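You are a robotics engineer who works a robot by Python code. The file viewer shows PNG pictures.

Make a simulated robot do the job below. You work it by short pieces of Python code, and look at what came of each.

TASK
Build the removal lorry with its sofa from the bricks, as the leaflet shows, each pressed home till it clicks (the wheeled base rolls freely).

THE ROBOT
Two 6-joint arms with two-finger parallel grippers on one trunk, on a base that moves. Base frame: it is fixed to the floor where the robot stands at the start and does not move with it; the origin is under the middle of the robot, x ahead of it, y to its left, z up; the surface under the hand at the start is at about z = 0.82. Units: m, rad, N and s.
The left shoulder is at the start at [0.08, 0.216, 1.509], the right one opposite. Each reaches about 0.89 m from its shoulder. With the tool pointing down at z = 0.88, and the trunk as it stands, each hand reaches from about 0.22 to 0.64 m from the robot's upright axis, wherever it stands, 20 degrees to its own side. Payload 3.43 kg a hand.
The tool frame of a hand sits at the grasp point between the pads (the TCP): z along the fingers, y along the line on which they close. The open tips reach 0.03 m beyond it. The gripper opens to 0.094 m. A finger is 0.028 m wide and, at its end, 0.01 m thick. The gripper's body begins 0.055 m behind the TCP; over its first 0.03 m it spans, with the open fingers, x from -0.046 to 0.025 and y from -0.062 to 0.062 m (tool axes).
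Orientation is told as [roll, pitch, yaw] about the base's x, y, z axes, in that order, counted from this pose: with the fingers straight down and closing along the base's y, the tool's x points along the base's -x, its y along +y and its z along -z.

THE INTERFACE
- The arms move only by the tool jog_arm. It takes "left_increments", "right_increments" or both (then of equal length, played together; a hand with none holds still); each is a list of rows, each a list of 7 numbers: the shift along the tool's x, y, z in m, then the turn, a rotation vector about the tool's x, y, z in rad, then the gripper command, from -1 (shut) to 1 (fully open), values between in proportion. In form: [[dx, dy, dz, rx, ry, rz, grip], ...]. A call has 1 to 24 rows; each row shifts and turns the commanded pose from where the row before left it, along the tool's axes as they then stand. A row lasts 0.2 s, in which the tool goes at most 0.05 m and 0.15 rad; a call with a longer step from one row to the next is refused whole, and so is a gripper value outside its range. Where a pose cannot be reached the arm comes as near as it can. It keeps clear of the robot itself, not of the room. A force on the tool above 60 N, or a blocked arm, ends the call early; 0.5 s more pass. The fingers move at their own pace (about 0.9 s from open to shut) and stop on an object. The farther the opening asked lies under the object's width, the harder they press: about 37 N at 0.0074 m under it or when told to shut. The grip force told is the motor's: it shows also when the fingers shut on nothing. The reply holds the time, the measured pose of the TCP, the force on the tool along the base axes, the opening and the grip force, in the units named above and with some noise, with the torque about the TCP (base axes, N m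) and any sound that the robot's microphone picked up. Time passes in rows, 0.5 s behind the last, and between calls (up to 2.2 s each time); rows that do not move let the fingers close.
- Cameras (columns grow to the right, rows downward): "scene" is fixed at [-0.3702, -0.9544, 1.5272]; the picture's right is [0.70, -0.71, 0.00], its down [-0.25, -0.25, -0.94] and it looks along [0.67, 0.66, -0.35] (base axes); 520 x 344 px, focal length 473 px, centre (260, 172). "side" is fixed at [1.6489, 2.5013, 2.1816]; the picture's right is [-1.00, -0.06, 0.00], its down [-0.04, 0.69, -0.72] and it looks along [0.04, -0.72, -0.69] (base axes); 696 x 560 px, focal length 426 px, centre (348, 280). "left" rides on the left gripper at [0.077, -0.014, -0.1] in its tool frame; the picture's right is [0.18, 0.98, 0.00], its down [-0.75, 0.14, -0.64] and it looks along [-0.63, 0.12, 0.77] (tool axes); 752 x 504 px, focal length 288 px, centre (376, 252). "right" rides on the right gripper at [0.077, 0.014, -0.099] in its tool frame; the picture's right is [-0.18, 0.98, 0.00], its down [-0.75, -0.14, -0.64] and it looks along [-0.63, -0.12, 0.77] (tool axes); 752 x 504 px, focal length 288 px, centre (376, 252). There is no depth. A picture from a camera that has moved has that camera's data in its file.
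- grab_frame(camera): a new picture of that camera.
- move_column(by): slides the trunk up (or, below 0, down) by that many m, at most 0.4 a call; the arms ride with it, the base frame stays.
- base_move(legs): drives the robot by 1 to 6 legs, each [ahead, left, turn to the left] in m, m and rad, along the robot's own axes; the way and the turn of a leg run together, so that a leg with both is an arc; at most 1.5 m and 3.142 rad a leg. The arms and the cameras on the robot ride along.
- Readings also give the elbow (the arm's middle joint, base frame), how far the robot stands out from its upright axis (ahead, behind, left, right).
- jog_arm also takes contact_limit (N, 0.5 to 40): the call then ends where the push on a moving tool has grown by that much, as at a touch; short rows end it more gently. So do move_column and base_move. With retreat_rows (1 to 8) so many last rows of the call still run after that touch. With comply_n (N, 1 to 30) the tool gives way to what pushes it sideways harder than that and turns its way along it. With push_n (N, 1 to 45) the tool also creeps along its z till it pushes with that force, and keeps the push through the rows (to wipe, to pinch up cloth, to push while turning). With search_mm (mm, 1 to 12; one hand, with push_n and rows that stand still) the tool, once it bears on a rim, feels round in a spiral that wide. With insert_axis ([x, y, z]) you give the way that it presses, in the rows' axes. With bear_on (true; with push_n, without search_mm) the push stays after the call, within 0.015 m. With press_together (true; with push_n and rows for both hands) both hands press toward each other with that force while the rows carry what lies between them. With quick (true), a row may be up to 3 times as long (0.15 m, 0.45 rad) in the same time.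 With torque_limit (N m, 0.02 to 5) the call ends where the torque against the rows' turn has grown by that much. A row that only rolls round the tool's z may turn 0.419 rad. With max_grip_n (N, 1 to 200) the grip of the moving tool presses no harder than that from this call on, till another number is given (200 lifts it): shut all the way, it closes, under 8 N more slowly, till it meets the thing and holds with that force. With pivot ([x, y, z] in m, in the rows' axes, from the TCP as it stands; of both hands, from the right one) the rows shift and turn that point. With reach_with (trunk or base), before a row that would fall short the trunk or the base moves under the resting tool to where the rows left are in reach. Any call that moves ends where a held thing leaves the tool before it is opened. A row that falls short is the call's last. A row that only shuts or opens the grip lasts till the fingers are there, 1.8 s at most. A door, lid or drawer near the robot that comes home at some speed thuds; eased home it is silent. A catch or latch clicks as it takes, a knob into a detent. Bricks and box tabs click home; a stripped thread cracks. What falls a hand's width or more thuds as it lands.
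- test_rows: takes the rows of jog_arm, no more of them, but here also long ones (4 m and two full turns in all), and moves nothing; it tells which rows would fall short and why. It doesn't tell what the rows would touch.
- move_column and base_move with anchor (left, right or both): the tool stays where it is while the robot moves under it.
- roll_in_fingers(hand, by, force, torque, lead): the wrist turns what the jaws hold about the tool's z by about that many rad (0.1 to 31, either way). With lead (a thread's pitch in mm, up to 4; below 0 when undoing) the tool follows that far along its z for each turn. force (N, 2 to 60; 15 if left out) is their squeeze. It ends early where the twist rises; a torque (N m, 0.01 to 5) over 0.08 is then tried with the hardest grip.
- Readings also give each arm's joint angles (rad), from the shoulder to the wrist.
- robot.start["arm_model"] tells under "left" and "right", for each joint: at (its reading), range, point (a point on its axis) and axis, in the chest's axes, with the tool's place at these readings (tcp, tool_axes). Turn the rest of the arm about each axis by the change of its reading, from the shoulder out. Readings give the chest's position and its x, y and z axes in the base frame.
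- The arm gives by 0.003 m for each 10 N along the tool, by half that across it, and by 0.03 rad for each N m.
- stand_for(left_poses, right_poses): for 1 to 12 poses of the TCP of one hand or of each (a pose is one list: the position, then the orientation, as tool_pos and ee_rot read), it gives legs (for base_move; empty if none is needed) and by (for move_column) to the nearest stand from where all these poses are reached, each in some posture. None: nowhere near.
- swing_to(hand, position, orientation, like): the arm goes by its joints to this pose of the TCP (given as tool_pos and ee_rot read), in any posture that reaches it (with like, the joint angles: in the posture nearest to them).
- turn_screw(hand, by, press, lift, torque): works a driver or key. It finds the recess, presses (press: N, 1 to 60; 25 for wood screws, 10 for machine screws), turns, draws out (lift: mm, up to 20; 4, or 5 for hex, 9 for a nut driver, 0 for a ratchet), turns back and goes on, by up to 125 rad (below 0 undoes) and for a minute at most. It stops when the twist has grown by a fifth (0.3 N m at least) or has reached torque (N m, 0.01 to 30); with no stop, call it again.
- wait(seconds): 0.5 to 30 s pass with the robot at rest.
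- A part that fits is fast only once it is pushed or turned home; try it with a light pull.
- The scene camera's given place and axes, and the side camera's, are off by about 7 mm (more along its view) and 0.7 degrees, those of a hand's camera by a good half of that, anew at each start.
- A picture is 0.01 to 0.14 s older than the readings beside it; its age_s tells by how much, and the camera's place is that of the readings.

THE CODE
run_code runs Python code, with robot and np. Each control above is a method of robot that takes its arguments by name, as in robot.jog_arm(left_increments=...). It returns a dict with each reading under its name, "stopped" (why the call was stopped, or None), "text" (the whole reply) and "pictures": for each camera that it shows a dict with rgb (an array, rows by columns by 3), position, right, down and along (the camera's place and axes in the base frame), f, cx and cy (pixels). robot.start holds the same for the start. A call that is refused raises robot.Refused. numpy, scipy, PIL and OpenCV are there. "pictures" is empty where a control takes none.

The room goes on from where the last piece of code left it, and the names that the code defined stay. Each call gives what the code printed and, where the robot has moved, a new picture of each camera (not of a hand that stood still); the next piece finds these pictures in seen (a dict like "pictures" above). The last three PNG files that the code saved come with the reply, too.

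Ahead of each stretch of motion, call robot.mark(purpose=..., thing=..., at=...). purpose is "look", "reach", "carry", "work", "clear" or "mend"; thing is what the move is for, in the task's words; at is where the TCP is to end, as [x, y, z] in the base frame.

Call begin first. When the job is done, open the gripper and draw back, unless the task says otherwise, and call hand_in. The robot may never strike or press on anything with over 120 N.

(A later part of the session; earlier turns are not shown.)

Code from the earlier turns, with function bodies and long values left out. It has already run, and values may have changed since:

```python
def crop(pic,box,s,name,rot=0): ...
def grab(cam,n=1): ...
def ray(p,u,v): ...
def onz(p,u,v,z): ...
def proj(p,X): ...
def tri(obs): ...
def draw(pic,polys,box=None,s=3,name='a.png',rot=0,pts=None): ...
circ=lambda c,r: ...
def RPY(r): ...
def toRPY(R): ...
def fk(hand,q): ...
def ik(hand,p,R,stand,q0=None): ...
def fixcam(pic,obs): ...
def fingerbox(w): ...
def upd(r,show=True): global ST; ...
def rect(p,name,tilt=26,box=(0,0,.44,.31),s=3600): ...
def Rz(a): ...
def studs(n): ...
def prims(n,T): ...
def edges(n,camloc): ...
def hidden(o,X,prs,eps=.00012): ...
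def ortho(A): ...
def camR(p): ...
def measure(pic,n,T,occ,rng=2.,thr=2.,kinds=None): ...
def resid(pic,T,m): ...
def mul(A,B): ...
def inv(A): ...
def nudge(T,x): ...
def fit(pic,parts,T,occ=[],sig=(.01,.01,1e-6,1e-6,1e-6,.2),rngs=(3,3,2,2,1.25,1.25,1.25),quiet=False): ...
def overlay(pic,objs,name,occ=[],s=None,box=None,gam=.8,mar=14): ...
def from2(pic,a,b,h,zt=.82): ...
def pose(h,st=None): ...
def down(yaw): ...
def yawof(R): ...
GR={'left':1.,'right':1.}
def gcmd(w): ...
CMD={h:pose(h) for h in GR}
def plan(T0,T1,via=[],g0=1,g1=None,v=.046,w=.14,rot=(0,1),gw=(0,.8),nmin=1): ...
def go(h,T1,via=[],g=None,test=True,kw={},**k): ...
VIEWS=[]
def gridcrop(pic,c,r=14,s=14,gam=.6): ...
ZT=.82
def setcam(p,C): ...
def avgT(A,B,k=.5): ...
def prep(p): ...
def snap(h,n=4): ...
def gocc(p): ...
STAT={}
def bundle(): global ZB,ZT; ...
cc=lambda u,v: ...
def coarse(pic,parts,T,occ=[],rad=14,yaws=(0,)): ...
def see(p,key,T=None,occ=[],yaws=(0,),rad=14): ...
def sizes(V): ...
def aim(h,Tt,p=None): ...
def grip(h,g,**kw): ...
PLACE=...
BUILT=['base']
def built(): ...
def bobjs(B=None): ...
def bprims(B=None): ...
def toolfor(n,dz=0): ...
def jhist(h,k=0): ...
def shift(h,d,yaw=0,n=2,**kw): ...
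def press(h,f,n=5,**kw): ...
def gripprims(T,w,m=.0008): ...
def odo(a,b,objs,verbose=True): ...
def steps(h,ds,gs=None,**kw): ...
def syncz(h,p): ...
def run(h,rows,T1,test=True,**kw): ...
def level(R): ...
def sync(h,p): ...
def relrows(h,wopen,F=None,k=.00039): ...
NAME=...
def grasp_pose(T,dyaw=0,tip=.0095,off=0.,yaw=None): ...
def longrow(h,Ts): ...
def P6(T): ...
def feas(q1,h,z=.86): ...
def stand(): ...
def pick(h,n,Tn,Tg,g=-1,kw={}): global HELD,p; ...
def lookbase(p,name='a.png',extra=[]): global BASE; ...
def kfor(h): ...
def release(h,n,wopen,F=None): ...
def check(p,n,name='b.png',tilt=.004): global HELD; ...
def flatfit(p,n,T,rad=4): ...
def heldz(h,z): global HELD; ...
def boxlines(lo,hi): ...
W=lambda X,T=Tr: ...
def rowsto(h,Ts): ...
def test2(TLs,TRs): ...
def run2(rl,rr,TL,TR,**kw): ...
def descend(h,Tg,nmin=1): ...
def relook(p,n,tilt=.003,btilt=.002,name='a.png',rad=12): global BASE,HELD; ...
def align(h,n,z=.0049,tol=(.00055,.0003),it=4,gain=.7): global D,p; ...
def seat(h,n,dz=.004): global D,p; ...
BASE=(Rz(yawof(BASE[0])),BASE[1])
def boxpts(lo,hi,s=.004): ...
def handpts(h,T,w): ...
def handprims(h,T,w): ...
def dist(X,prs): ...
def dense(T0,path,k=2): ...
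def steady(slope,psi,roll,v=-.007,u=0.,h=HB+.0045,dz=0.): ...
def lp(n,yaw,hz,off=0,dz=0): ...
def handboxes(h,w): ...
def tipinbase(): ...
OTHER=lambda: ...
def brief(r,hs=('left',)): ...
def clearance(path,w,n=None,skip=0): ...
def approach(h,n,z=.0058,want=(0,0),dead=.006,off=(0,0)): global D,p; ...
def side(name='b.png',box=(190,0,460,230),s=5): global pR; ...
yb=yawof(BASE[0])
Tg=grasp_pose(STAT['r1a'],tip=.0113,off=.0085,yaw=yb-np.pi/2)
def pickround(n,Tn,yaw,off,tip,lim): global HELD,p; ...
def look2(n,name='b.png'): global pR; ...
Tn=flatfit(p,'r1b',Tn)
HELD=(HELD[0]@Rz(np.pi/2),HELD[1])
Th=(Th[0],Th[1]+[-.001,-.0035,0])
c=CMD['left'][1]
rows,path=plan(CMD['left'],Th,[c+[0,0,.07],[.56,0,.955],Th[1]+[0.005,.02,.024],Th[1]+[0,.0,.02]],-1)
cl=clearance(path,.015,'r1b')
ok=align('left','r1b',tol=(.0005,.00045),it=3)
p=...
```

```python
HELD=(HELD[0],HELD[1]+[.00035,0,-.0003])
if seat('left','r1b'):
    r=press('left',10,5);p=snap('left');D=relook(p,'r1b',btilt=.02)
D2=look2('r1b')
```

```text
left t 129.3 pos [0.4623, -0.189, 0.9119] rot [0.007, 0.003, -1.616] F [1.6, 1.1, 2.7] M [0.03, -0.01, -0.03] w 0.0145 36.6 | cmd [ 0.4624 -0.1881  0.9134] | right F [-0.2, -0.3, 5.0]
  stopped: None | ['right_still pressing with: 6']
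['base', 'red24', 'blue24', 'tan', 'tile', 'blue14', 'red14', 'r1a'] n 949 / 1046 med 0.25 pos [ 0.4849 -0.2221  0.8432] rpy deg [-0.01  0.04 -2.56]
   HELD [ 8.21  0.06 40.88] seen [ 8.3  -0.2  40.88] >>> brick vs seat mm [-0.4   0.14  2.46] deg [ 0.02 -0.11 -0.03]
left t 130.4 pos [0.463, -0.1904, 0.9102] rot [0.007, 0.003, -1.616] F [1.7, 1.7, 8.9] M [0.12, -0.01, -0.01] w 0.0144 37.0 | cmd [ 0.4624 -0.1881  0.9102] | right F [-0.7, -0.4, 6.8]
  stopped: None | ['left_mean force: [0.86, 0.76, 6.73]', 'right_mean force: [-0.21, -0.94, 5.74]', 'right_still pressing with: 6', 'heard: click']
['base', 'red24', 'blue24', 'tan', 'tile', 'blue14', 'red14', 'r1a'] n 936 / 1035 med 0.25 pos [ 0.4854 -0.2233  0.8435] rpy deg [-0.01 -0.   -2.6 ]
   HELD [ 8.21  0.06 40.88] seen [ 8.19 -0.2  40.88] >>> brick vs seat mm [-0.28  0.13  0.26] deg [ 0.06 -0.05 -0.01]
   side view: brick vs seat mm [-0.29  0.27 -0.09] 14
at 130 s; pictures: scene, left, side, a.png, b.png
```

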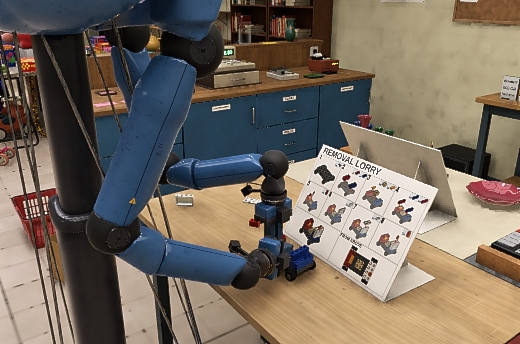

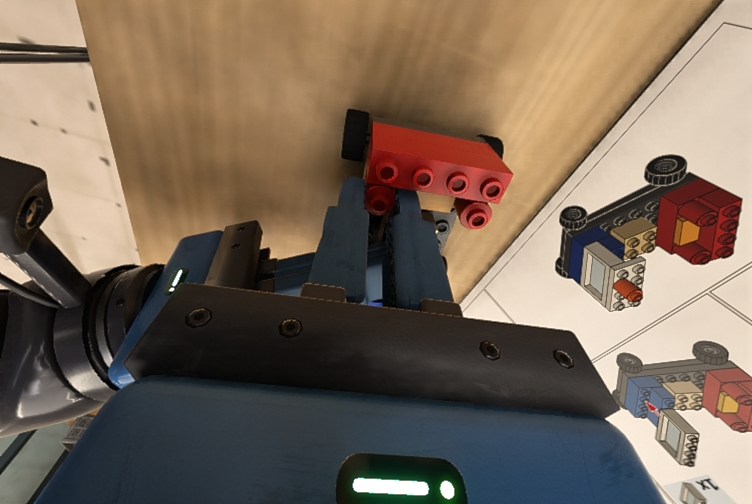

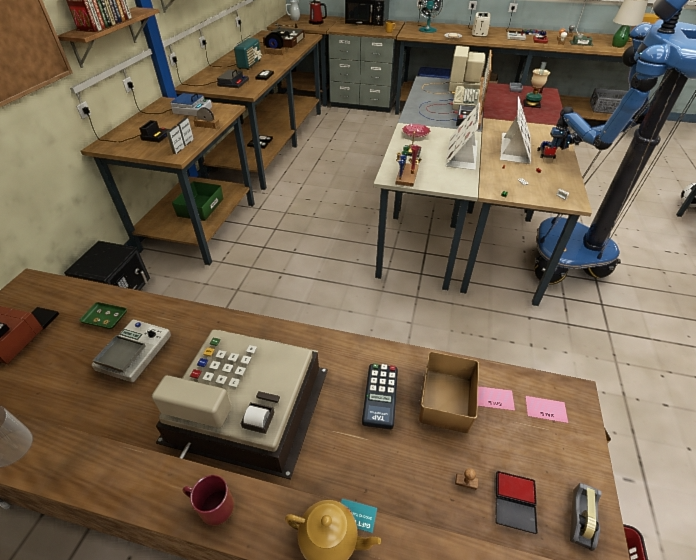

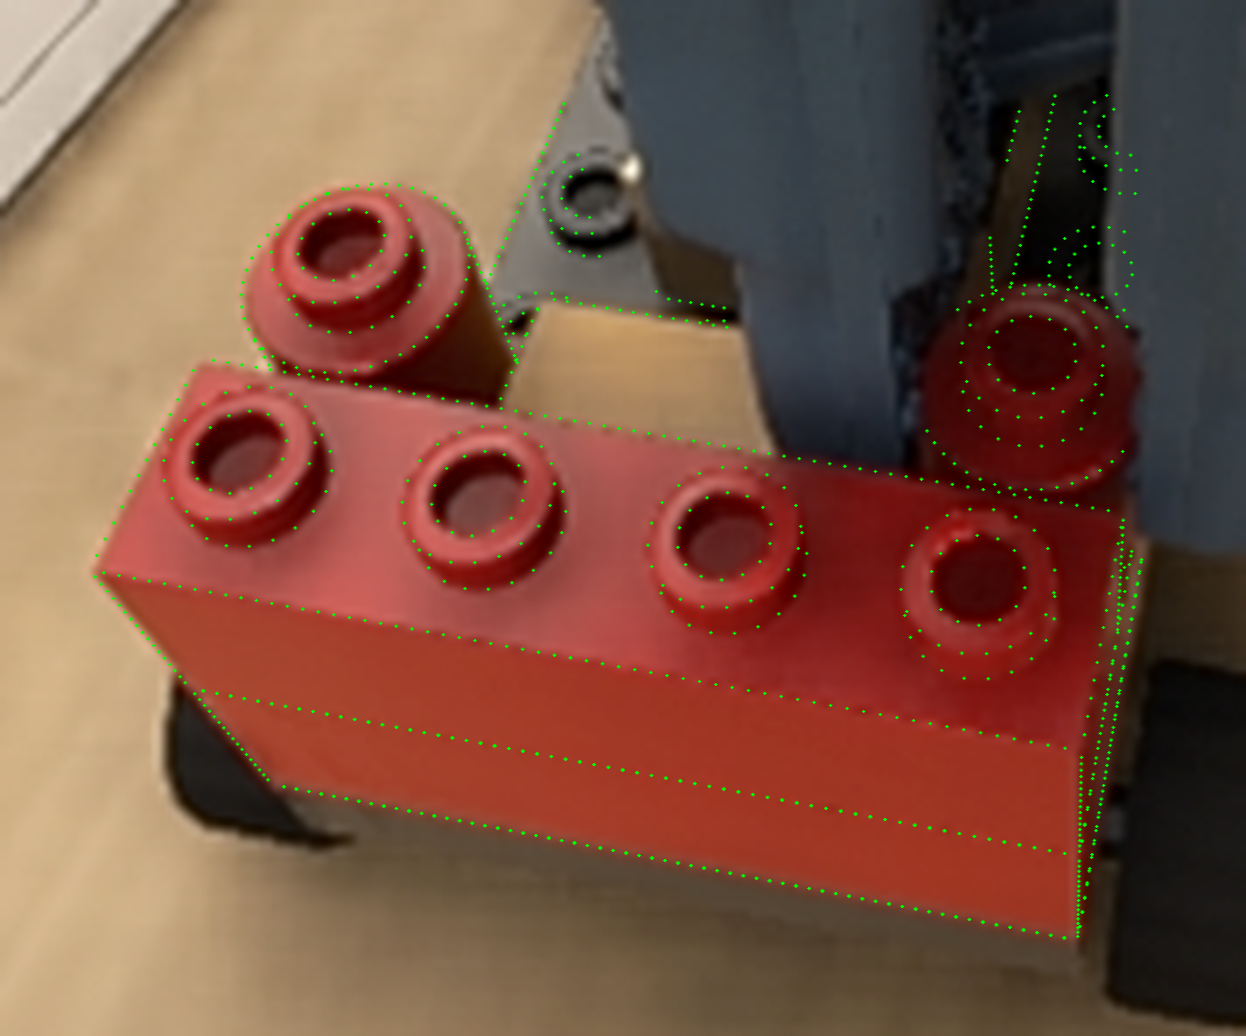

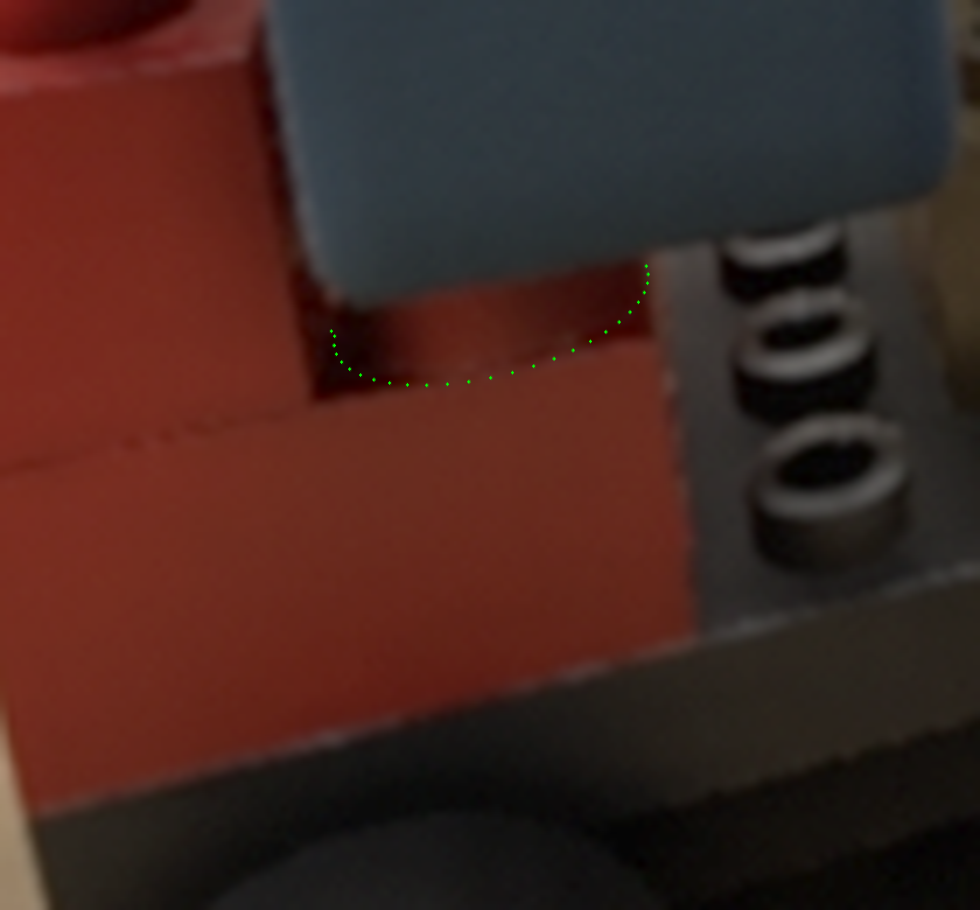

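```python
BUILT.append('r1b'); r=release('left','r1b',.026)
p=snap('left');sync('left',p);lookbase(p,'a.png',OTHER());print(BASE[1],np.degrees(yawof(BASE[0])));print(p['T'][1],p['w'])
print(mul(inv(p['T']),mul(BASE,PLACE['r1b']))[1]*1000)
side('b.png')
```

```text
left t 131.5 pos [0.4629, -0.19, 0.9101] rot [0.001, -0.003, -1.615] F [0.9, 0.3, 0.3] M [-0.01, 0.04, 0.01] w 0.0262 0.1 | cmd [ 0.463  -0.1904  0.9102] | right F [0.3, 0.3, 6.8]
  stopped: None | ['right_still pressing with: 6']
['base', 'red24', 'blue24', 'tan', 'tile', 'blue14', 'red14', 'r1a', 'r1b'] n 1138 / 1239 med 0.25 pos [ 0.4859 -0.2226  0.8438] rpy deg [-0.01 -0.   -2.5 ]
[ 0.4859 -0.2226  0.8438] -2.5030255039749707
[ 0.4626 -0.1897  0.9104] 0.0262
[ 8.2112  0.6452 40.9702]
right tip [-0.9 -1.3 24.6]
at 132 s; pictures: scene, left, side, a.png, b.png
```

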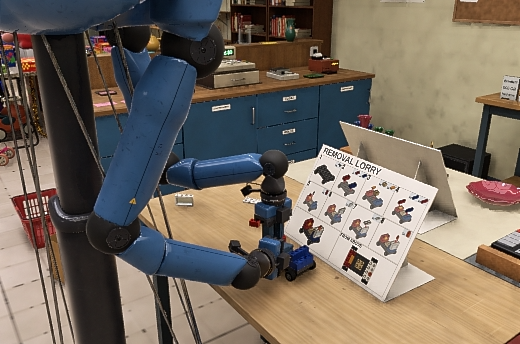

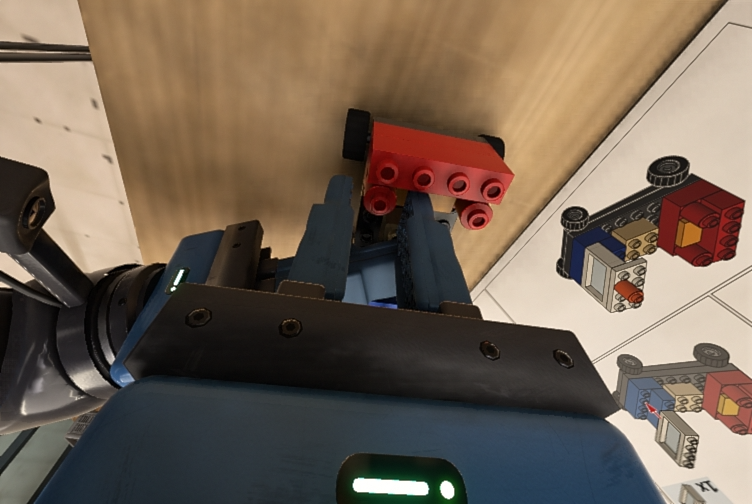

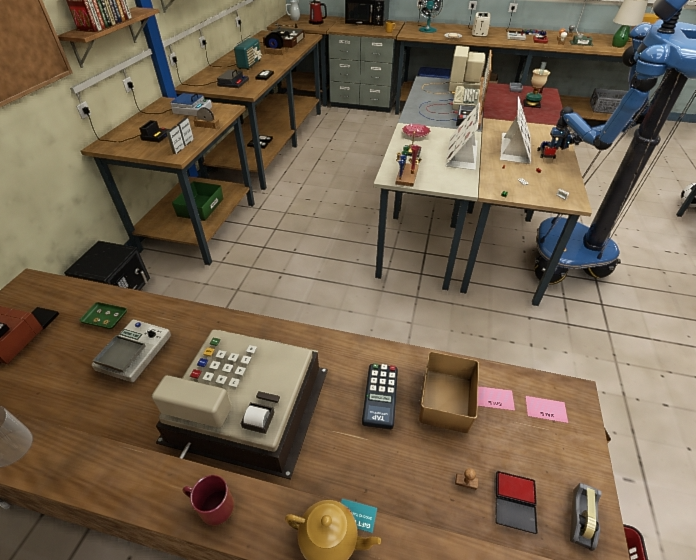

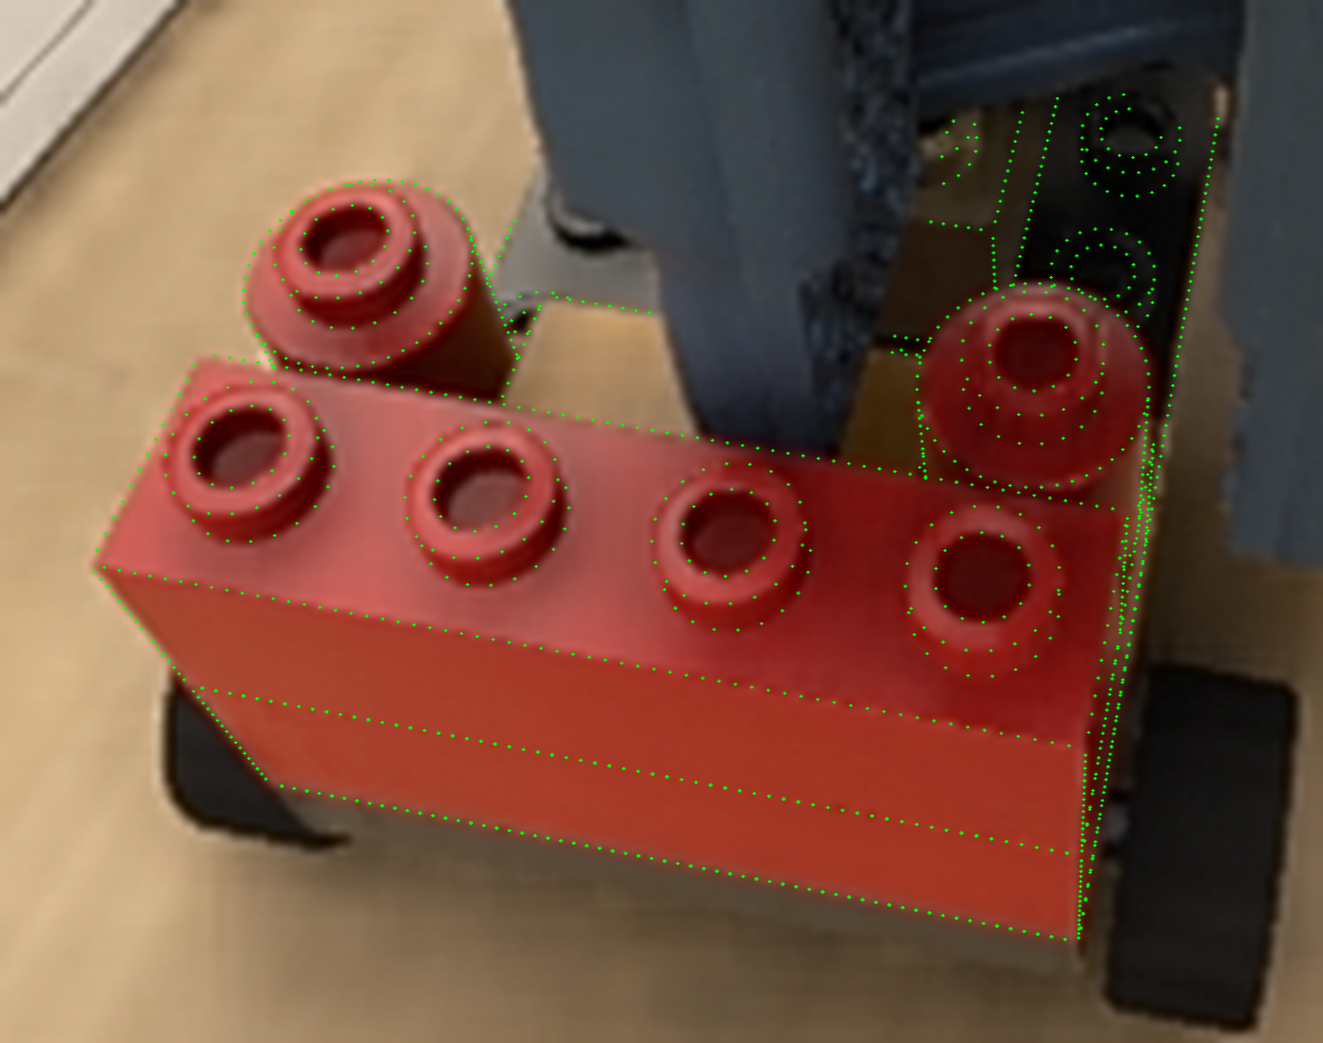

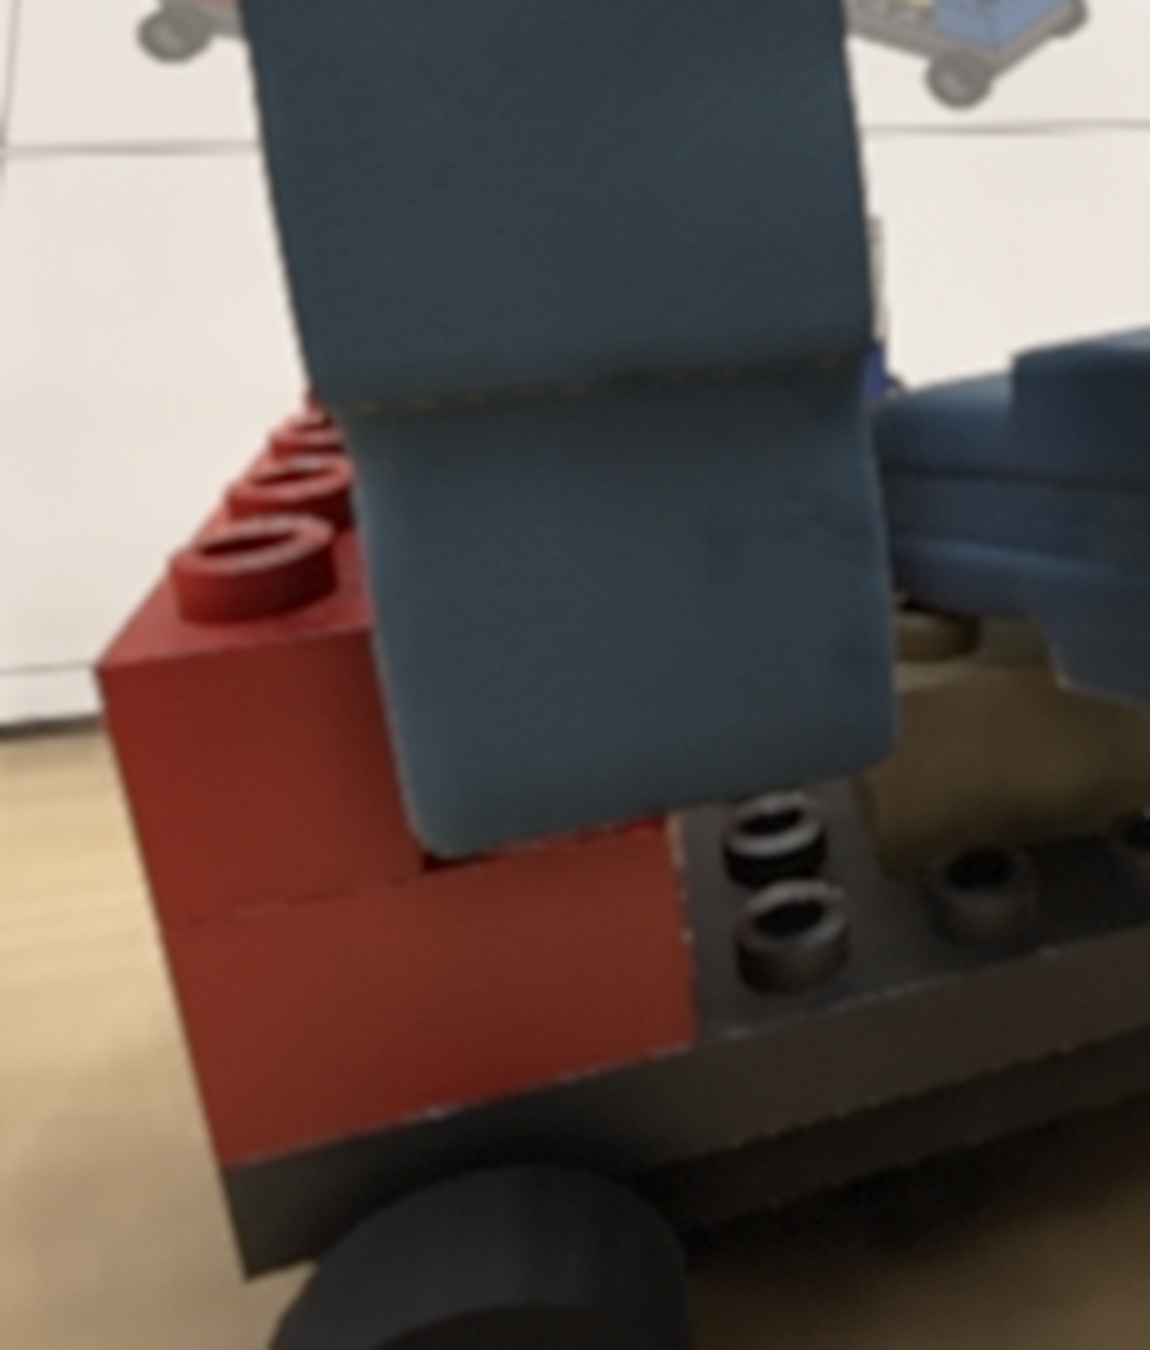

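```python
from PIL import Image
Image.fromarray(p['rgb']).crop((540,140,752,504)).resize((212*5,364*5),Image.LANCZOS).rotate(90,expand=True).save('a.png')
Tw=STAT['win'];print(Tw[1],np.degrees(yawof(Tw[0])))
Tg=grasp_pose(Tw,tip=.029);print(Tg, toRPY(Tg[0]))
print([ (i,v['hand'],v['T'][1].round(3),list(v['M'].keys())) for i,v in enumerate(VIEWS) if 'win' in v.get('M',{})])
```

```text
[0.538  0.3015 0.8173] -51.799087477095554
(array([[-0.6184,  0.7858,  0.    ],
       [ 0.7858,  0.6184,  0.    ],
       [ 0.    ,  0.    , -1.    ]]), array([0.538 , 0.3015, 0.8763])) [ 0.      0.     -0.9041]
[(0, 'left', array([0.484, 0.101, 1.051]), ['blue24', 'win', 'white', 'r1b', 'base#0', 'r1a']), (24, 'left', array([0.517, 0.182, 0.893]), ['blue24', 'red14', 'win', 'tile'])]
at 132 s; pictures: a.png
```

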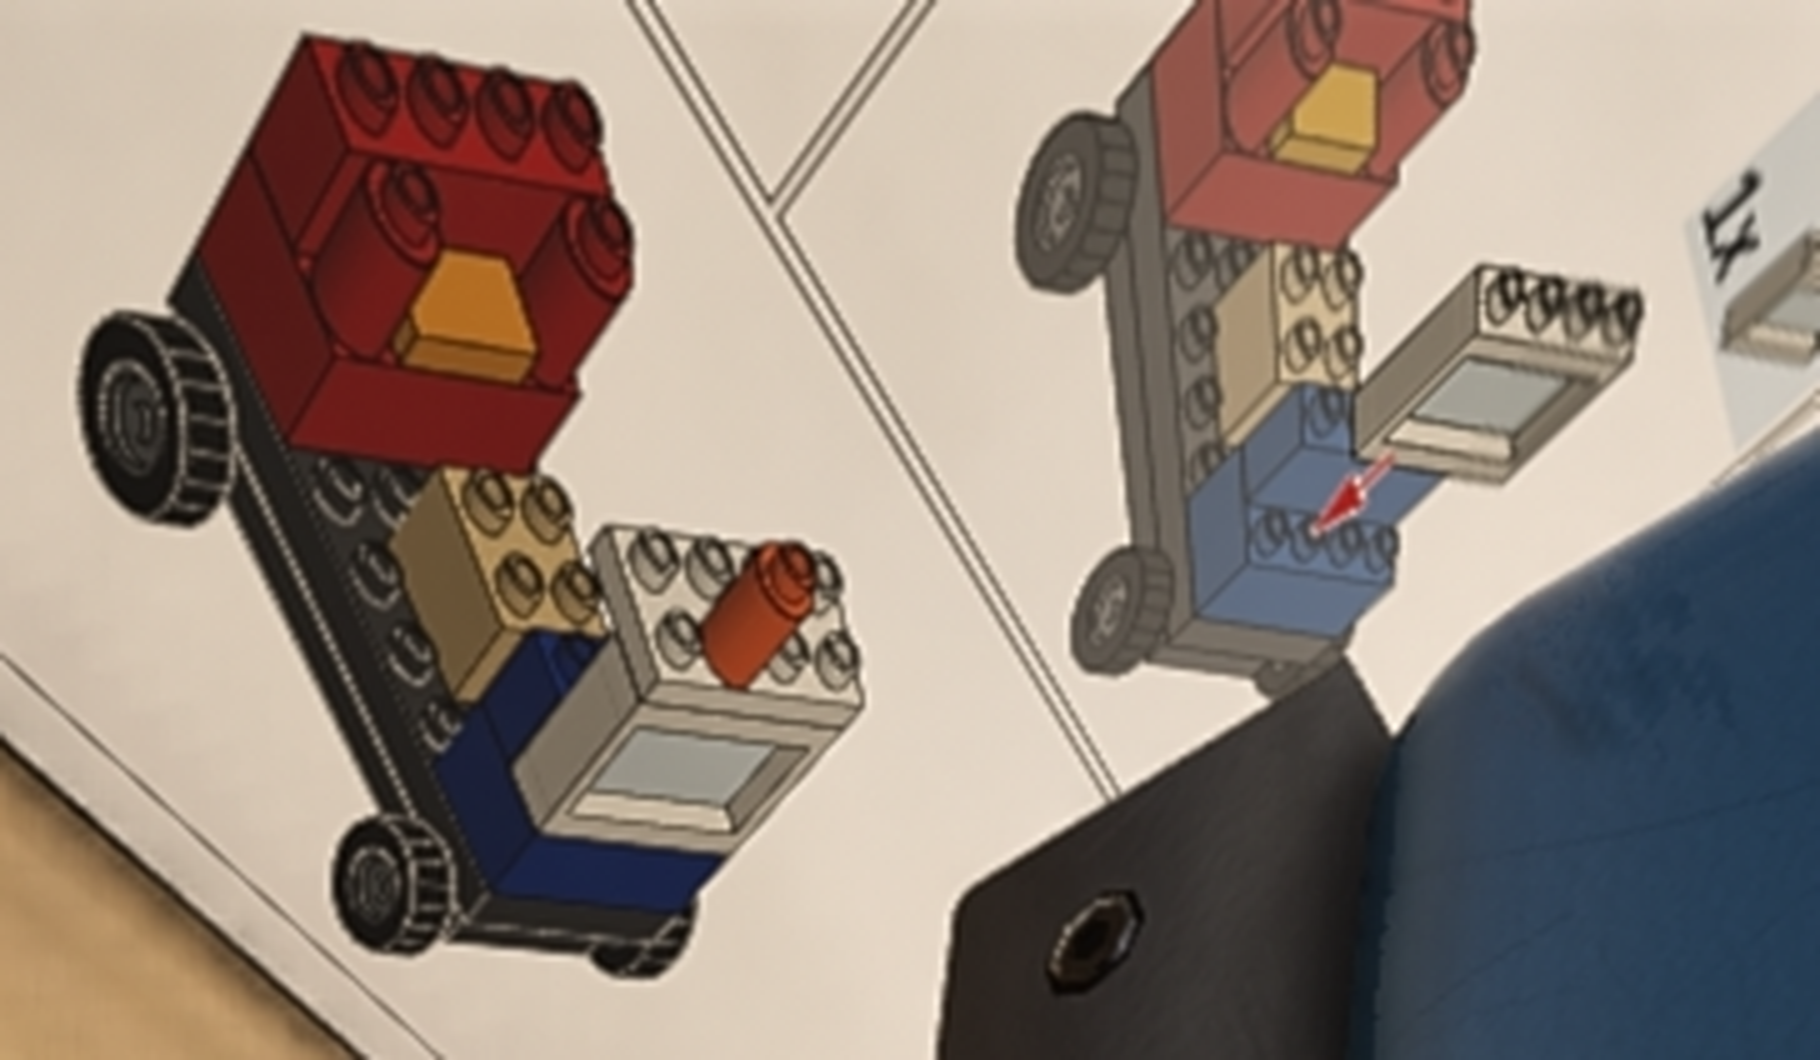

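```python
v=VIEWS[24];overlay(v,[('win',STAT['win'])],'a.png',gocc(v),mar=30)
Th=(Tg[0],Tg[1]+[0,0,.030])
t0=CMD['left'][1]
via=[t0+[0,0,.035],t0+[0.002,0.004,.05],[.52,-.09,.958],[.58,.08,.945],[.565,.28,.93]]
rows,path=plan(CMD['left'],Th,via,GR['left'],gcmd(.036),rot=(.18,.9),gw=(.25,1))
print(len(rows));print(robot.test_rows(left_increments=rows)['text']);clearance(path,.026);clearance(path,.036,skip=15)
for q in path: print(q[1].round(4),np.degrees(toRPY(q[0])).round(1))
```

```text
15
every row is in reach
clearance cart/right/loose/leaflet [ 1.7  3.5 17.2 99. ] at [ 0  0 29 10] of 30
clearance cart/right/loose/leaflet [194.7 236.4  20.1 142.7] at [ 0  0 14  0] of 15
[ 0.4627 -0.1895  0.9297] [  0.    0.  -92.6]
[ 0.4695 -0.1774  0.9577] [  0.    0.  -92.6]
[ 0.4909 -0.1403  0.9592] [  0.    0.  -92.6]
[ 0.5108 -0.1023  0.9578] [  0.    0.  -88.7]
[ 0.528  -0.063   0.9556] [  0.    0.  -84.4]
[ 0.5435 -0.023   0.9528] [  0.    0.  -80.1]
[0.5572 0.0175 0.9498] [  0.    0.  -75.8]
[0.5669 0.0592 0.9466] [  0.    0.  -71.6]
[0.5724 0.1017 0.9434] [  0.    0.  -67.3]
[0.574  0.1445 0.9402] [  0.   0. -63.]
[0.5719 0.1872 0.9369] [  0.    0.  -58.7]
[0.5668 0.2296 0.9321] [  0.    0.  -54.5]
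[0.557  0.2703 0.9231] [  0.    0.  -51.8]
[0.5455 0.2935 0.9129] [  0.    0.  -51.8]
[0.538  0.3015 0.9063] [  0.    0.  -51.8]
at 132 s; pictures: scene, side, a.png
```

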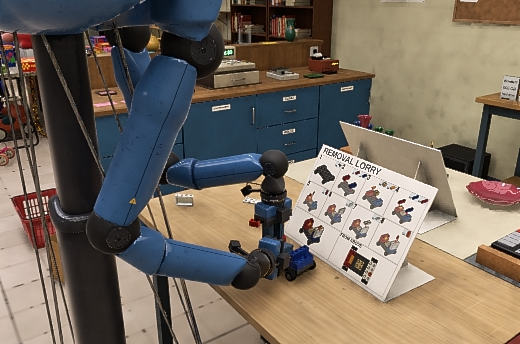

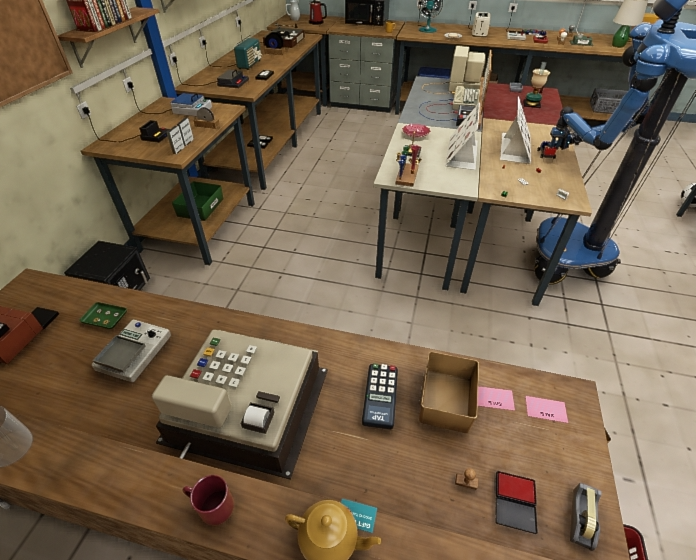

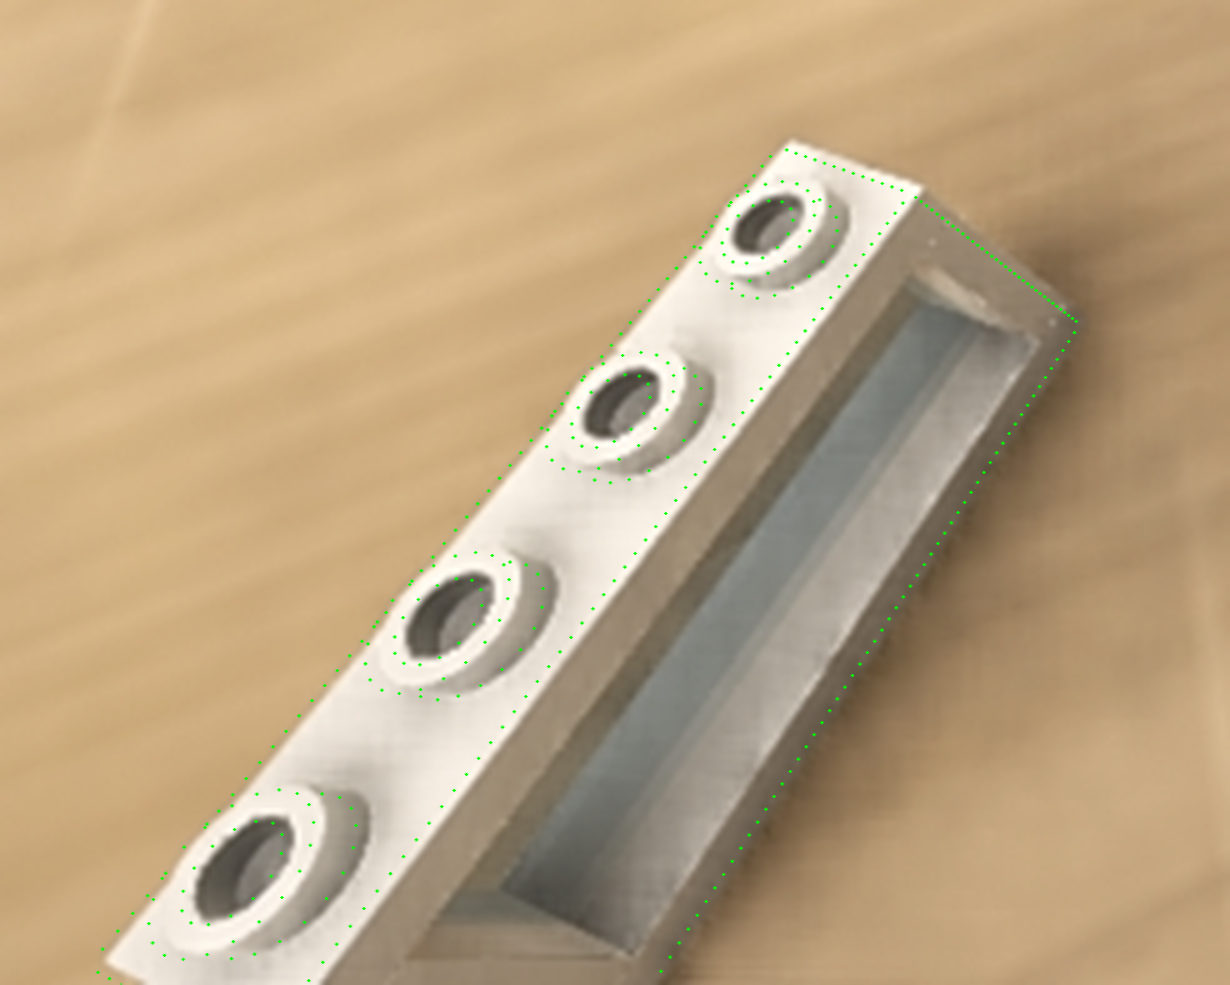

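```python
def risefirst(h,dzs,T1,via,g0,g1,**kw):
    R,t=CMD[h];rows=[];path=[]
    for dz in dzs:
        d=np.array([0,0,dz]) if np.isscalar(dz) else np.array(dz)
        rows.append([*map(float,R.T@d),0,0,0,float(g0)]);t=t+d;path.append((R,t))
    r2,p2=plan((R,t),T1,via,g0,g1,**kw);return rows+r2,path+p2
via=[t0+[0.001,0.002,.05],[.52,-.09,.958],[.58,.08,.945],[.565,.28,.93]]
rows,path=risefirst('left',[.011,.016],Th,via,GR['left'],gcmd(.036),rot=(.12,.9),gw=(.25,1))
clearance(path,.026)
for q in path[:5]: print(q[1].round(4),np.degrees(toRPY(q[0])).round(1))
robot.mark(purpose='reach',thing=NAME['win'],at=Tg[1].tolist())
run('left',rows,Th)
p=snap('left');Tw=see(p,'win',yaws=(-.04,0,.04));overlay(p,[('win',Tw)],'a.png',gocc(p),mar=30);print(mul(inv(p['T']),Tw)[1]*1000)
side('b.png')
```

```text
clearance cart/right/loose/leaflet [ 1.8  3.4 17.2 99.3] at [ 0  0 31 13] of 32
[ 0.4626 -0.1897  0.9214] [  0.    0.  -92.6]
[ 0.4626 -0.1897  0.9374] [  0.    0.  -92.6]
[ 0.4682 -0.1798  0.9524] [  0.    0.  -92.6]
[ 0.4863 -0.1483  0.9592] [  0.    0.  -92.6]
[ 0.5072 -0.1098  0.9582] [  0.   0. -89.]
left t 135.2 pos [0.5364, 0.3018, 0.9082] rot [-0.003, -0.005, -0.901] F [-0.1, -0.3, 0.1] M [-0.03, -0.01, 0.0] w 0.0363 0.0 | cmd [0.538  0.3015 0.9063] | right F [-0.6, 0.8, 4.5]
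  stopped: None | ['right_still pressing with: 6']
['win'] n 505 / 511 med 0.13 pos [0.5382 0.3012 0.8182] rpy deg [  0.   -0.  -51.9]
[-0.9412  2.186  90.0175]
right tip [-0.8 -1.2 24.6]
at 135 s; pictures: scene, left, side, a.png, b.png
```

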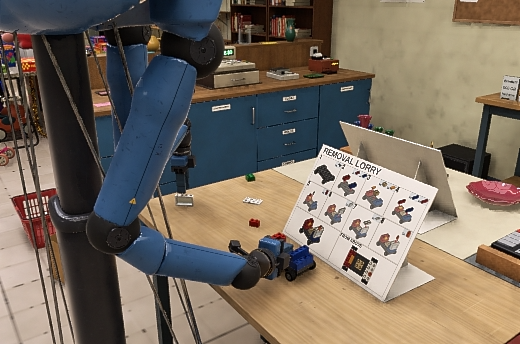

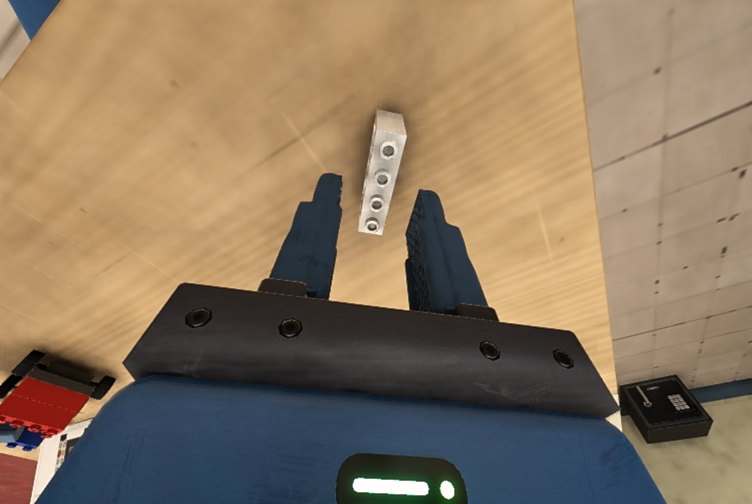

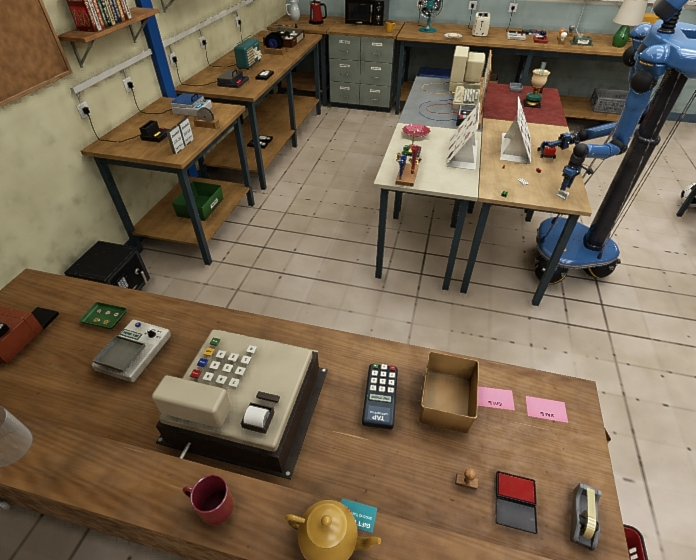

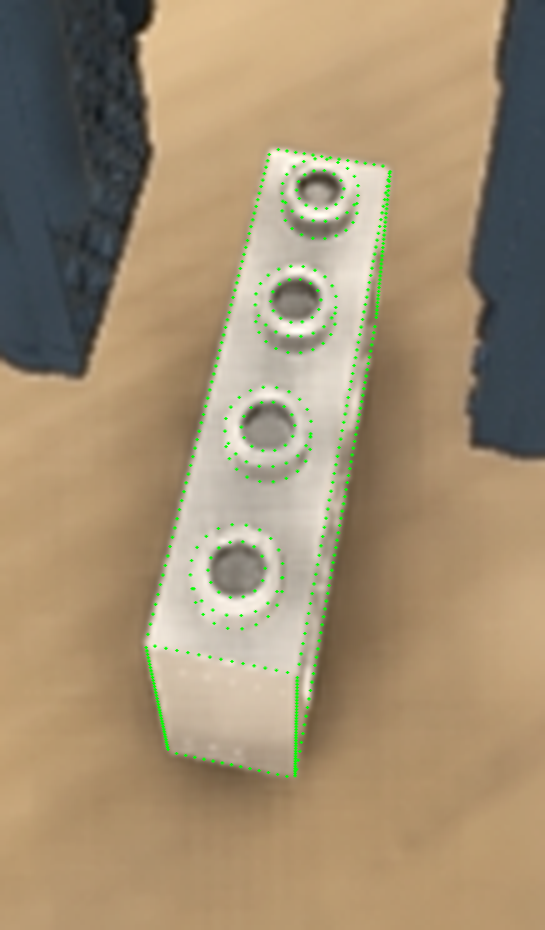

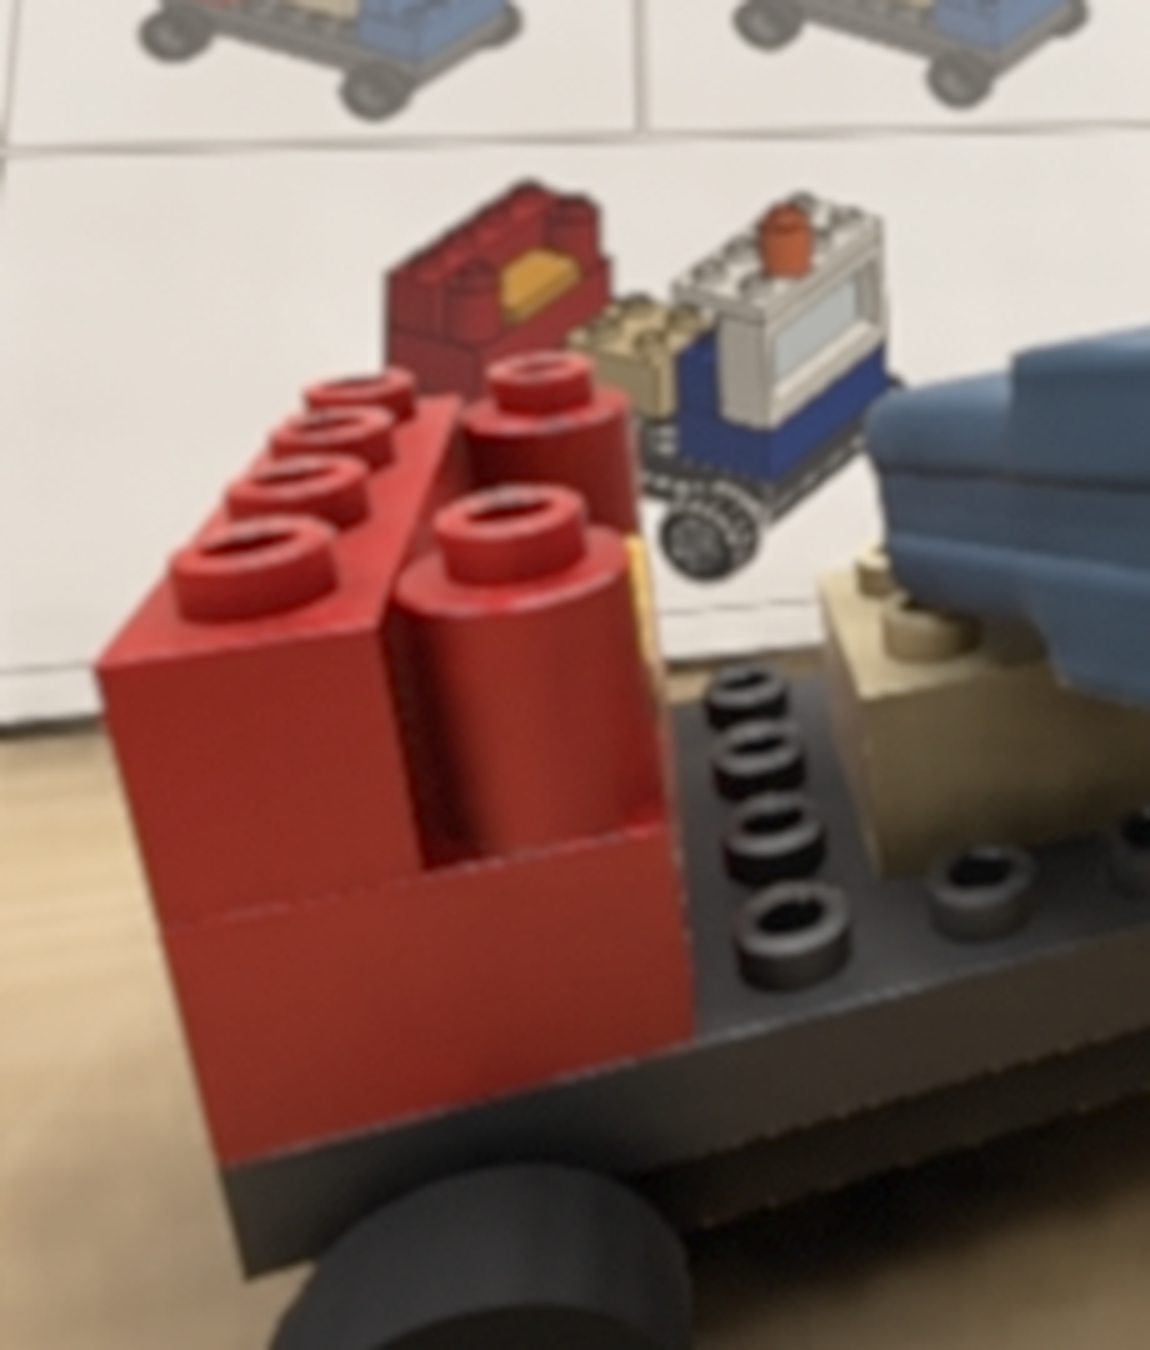

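```python
Tg=grasp_pose(Tw,tip=.029)
rows,T=descend('left',Tg,3);run('left',rows,T)
p=snap('left');T2=see(p,'win',Tw);L=mul(inv(p['T']),T2);print('in tool',L[1]*1000,np.degrees(toRPY(p['T'][0])),np.degrees(yawof(T2[0])))
overlay(p,[('win',T2)],'a.png',gocc(p),mar=40)
```

```text
left t 136.1 pos [0.5385, 0.3013, 0.8737] rot [0.003, -0.005, -0.906] F [0.1, 0.6, -1.1] M [0.02, 0.01, 0.01] w 0.0363 0.1 | cmd [0.5405 0.3017 0.8744] | right F [-0.1, -0.4, 6.2]
  stopped: None | ['right_still pressing with: 6']
['win'] n 506 / 509 med 0.24 pos [0.538  0.3008 0.8179] rpy deg [  0.   -0.  -51.7]
in tool [ 0.1732 -0.6448 55.976 ] [  0.1935  -0.2305 -51.9222] -51.69587321500581
at 136 s; pictures: scene, left, side, a.png
```

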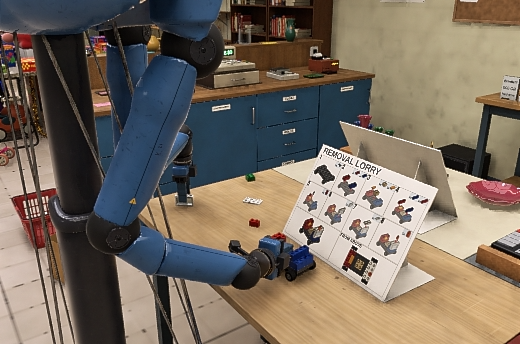

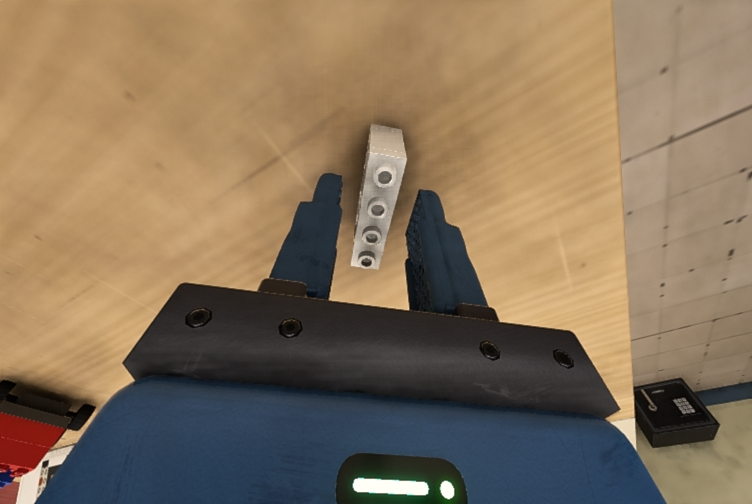

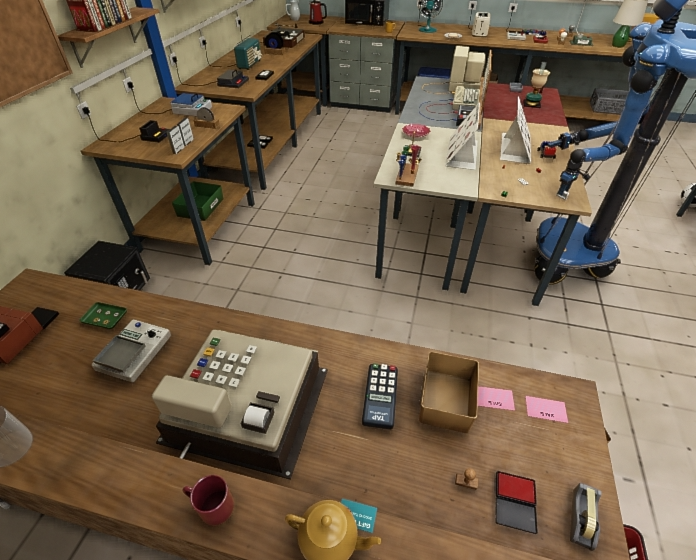

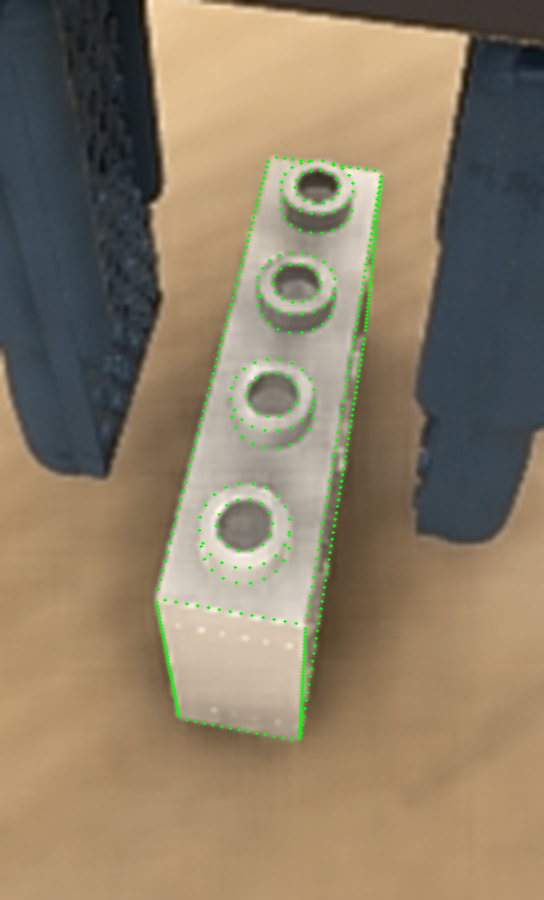

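```python
d=p['T'][0]@np.array([0,-.0005,0])+[0,0,.0026]
steps('left',[d,[0,0,0]],[gcmd(.026)]*2)
p=snap('left');T2=see(p,'win',T2);L=mul(inv(p['T']),T2);print('in tool',L[1]*1000,np.degrees(toRPY(p['T'][0])),np.degrees(yawof(T2[0])))
if .0573<L[1][2]<.061 and abs(L[1][1])<.0013:
    grip('left',-1);p=snap('left');sync('left',p);T2=(T2[0],T2[1]-p['T'][0][:,1]*L[1][1])
    T2,M=fit(p,'win',coarse(p,'win',T2,gocc(p),4),gocc(p),(.003,.003,.002,.02,.02,.03));HELD=mul(inv(p['T']),T2);print('HELD',HELD[1]*1000,HELD[0])
overlay(p,[('win',T2)],'a.png',gocc(p),mar=40)
```

```text
left t 136.8 pos [0.5385, 0.3015, 0.8777] rot [0.003, -0.005, -0.906] F [0.1, -0.6, -0.5] M [0.02, 0.02, -0.03] w 0.0264 0.1 | cmd [0.5401 0.3013 0.877 ] | right F [-0.7, -0.6, 6.8]
  stopped: None | ['right_still pressing with: 6']
['win'] n 506 / 509 med 0.25 pos [0.538  0.3003 0.8177] rpy deg [  0.    -0.   -51.77]
in tool [-0.1154 -0.4705 58.8639] [  0.1607  -0.2506 -51.893 ] -51.76751894491849
left t 137.8 pos [0.5385, 0.3014, 0.8775] rot [0.003, -0.005, -0.906] F [0.9, -0.1, 0.0] M [-0.02, -0.06, 0.01] w 0.0145 36.8 | cmd [0.5401 0.3013 0.877 ] | right F [0.0, 1.4, 6.9]
  stopped: None | ['left_mean force: [0.12, -0.28, 0.1]', 'right_mean force: [-0.43, 0.05, 6.11]', 'right_still pressing with: 6']
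['win'] n 327 / 348 med 0.14 pos [0.5383 0.3005 0.8177] rpy deg [ -0.24  -0.03 -52.09]
HELD [-0.0341 -0.0923 58.6144] [[-1.     -0.0034 -0.0041]
 [-0.0034  1.      0.0071]
 [ 0.0041  0.0071 -1.    ]]
at 138 s; pictures: scene, left, side, a.png
```

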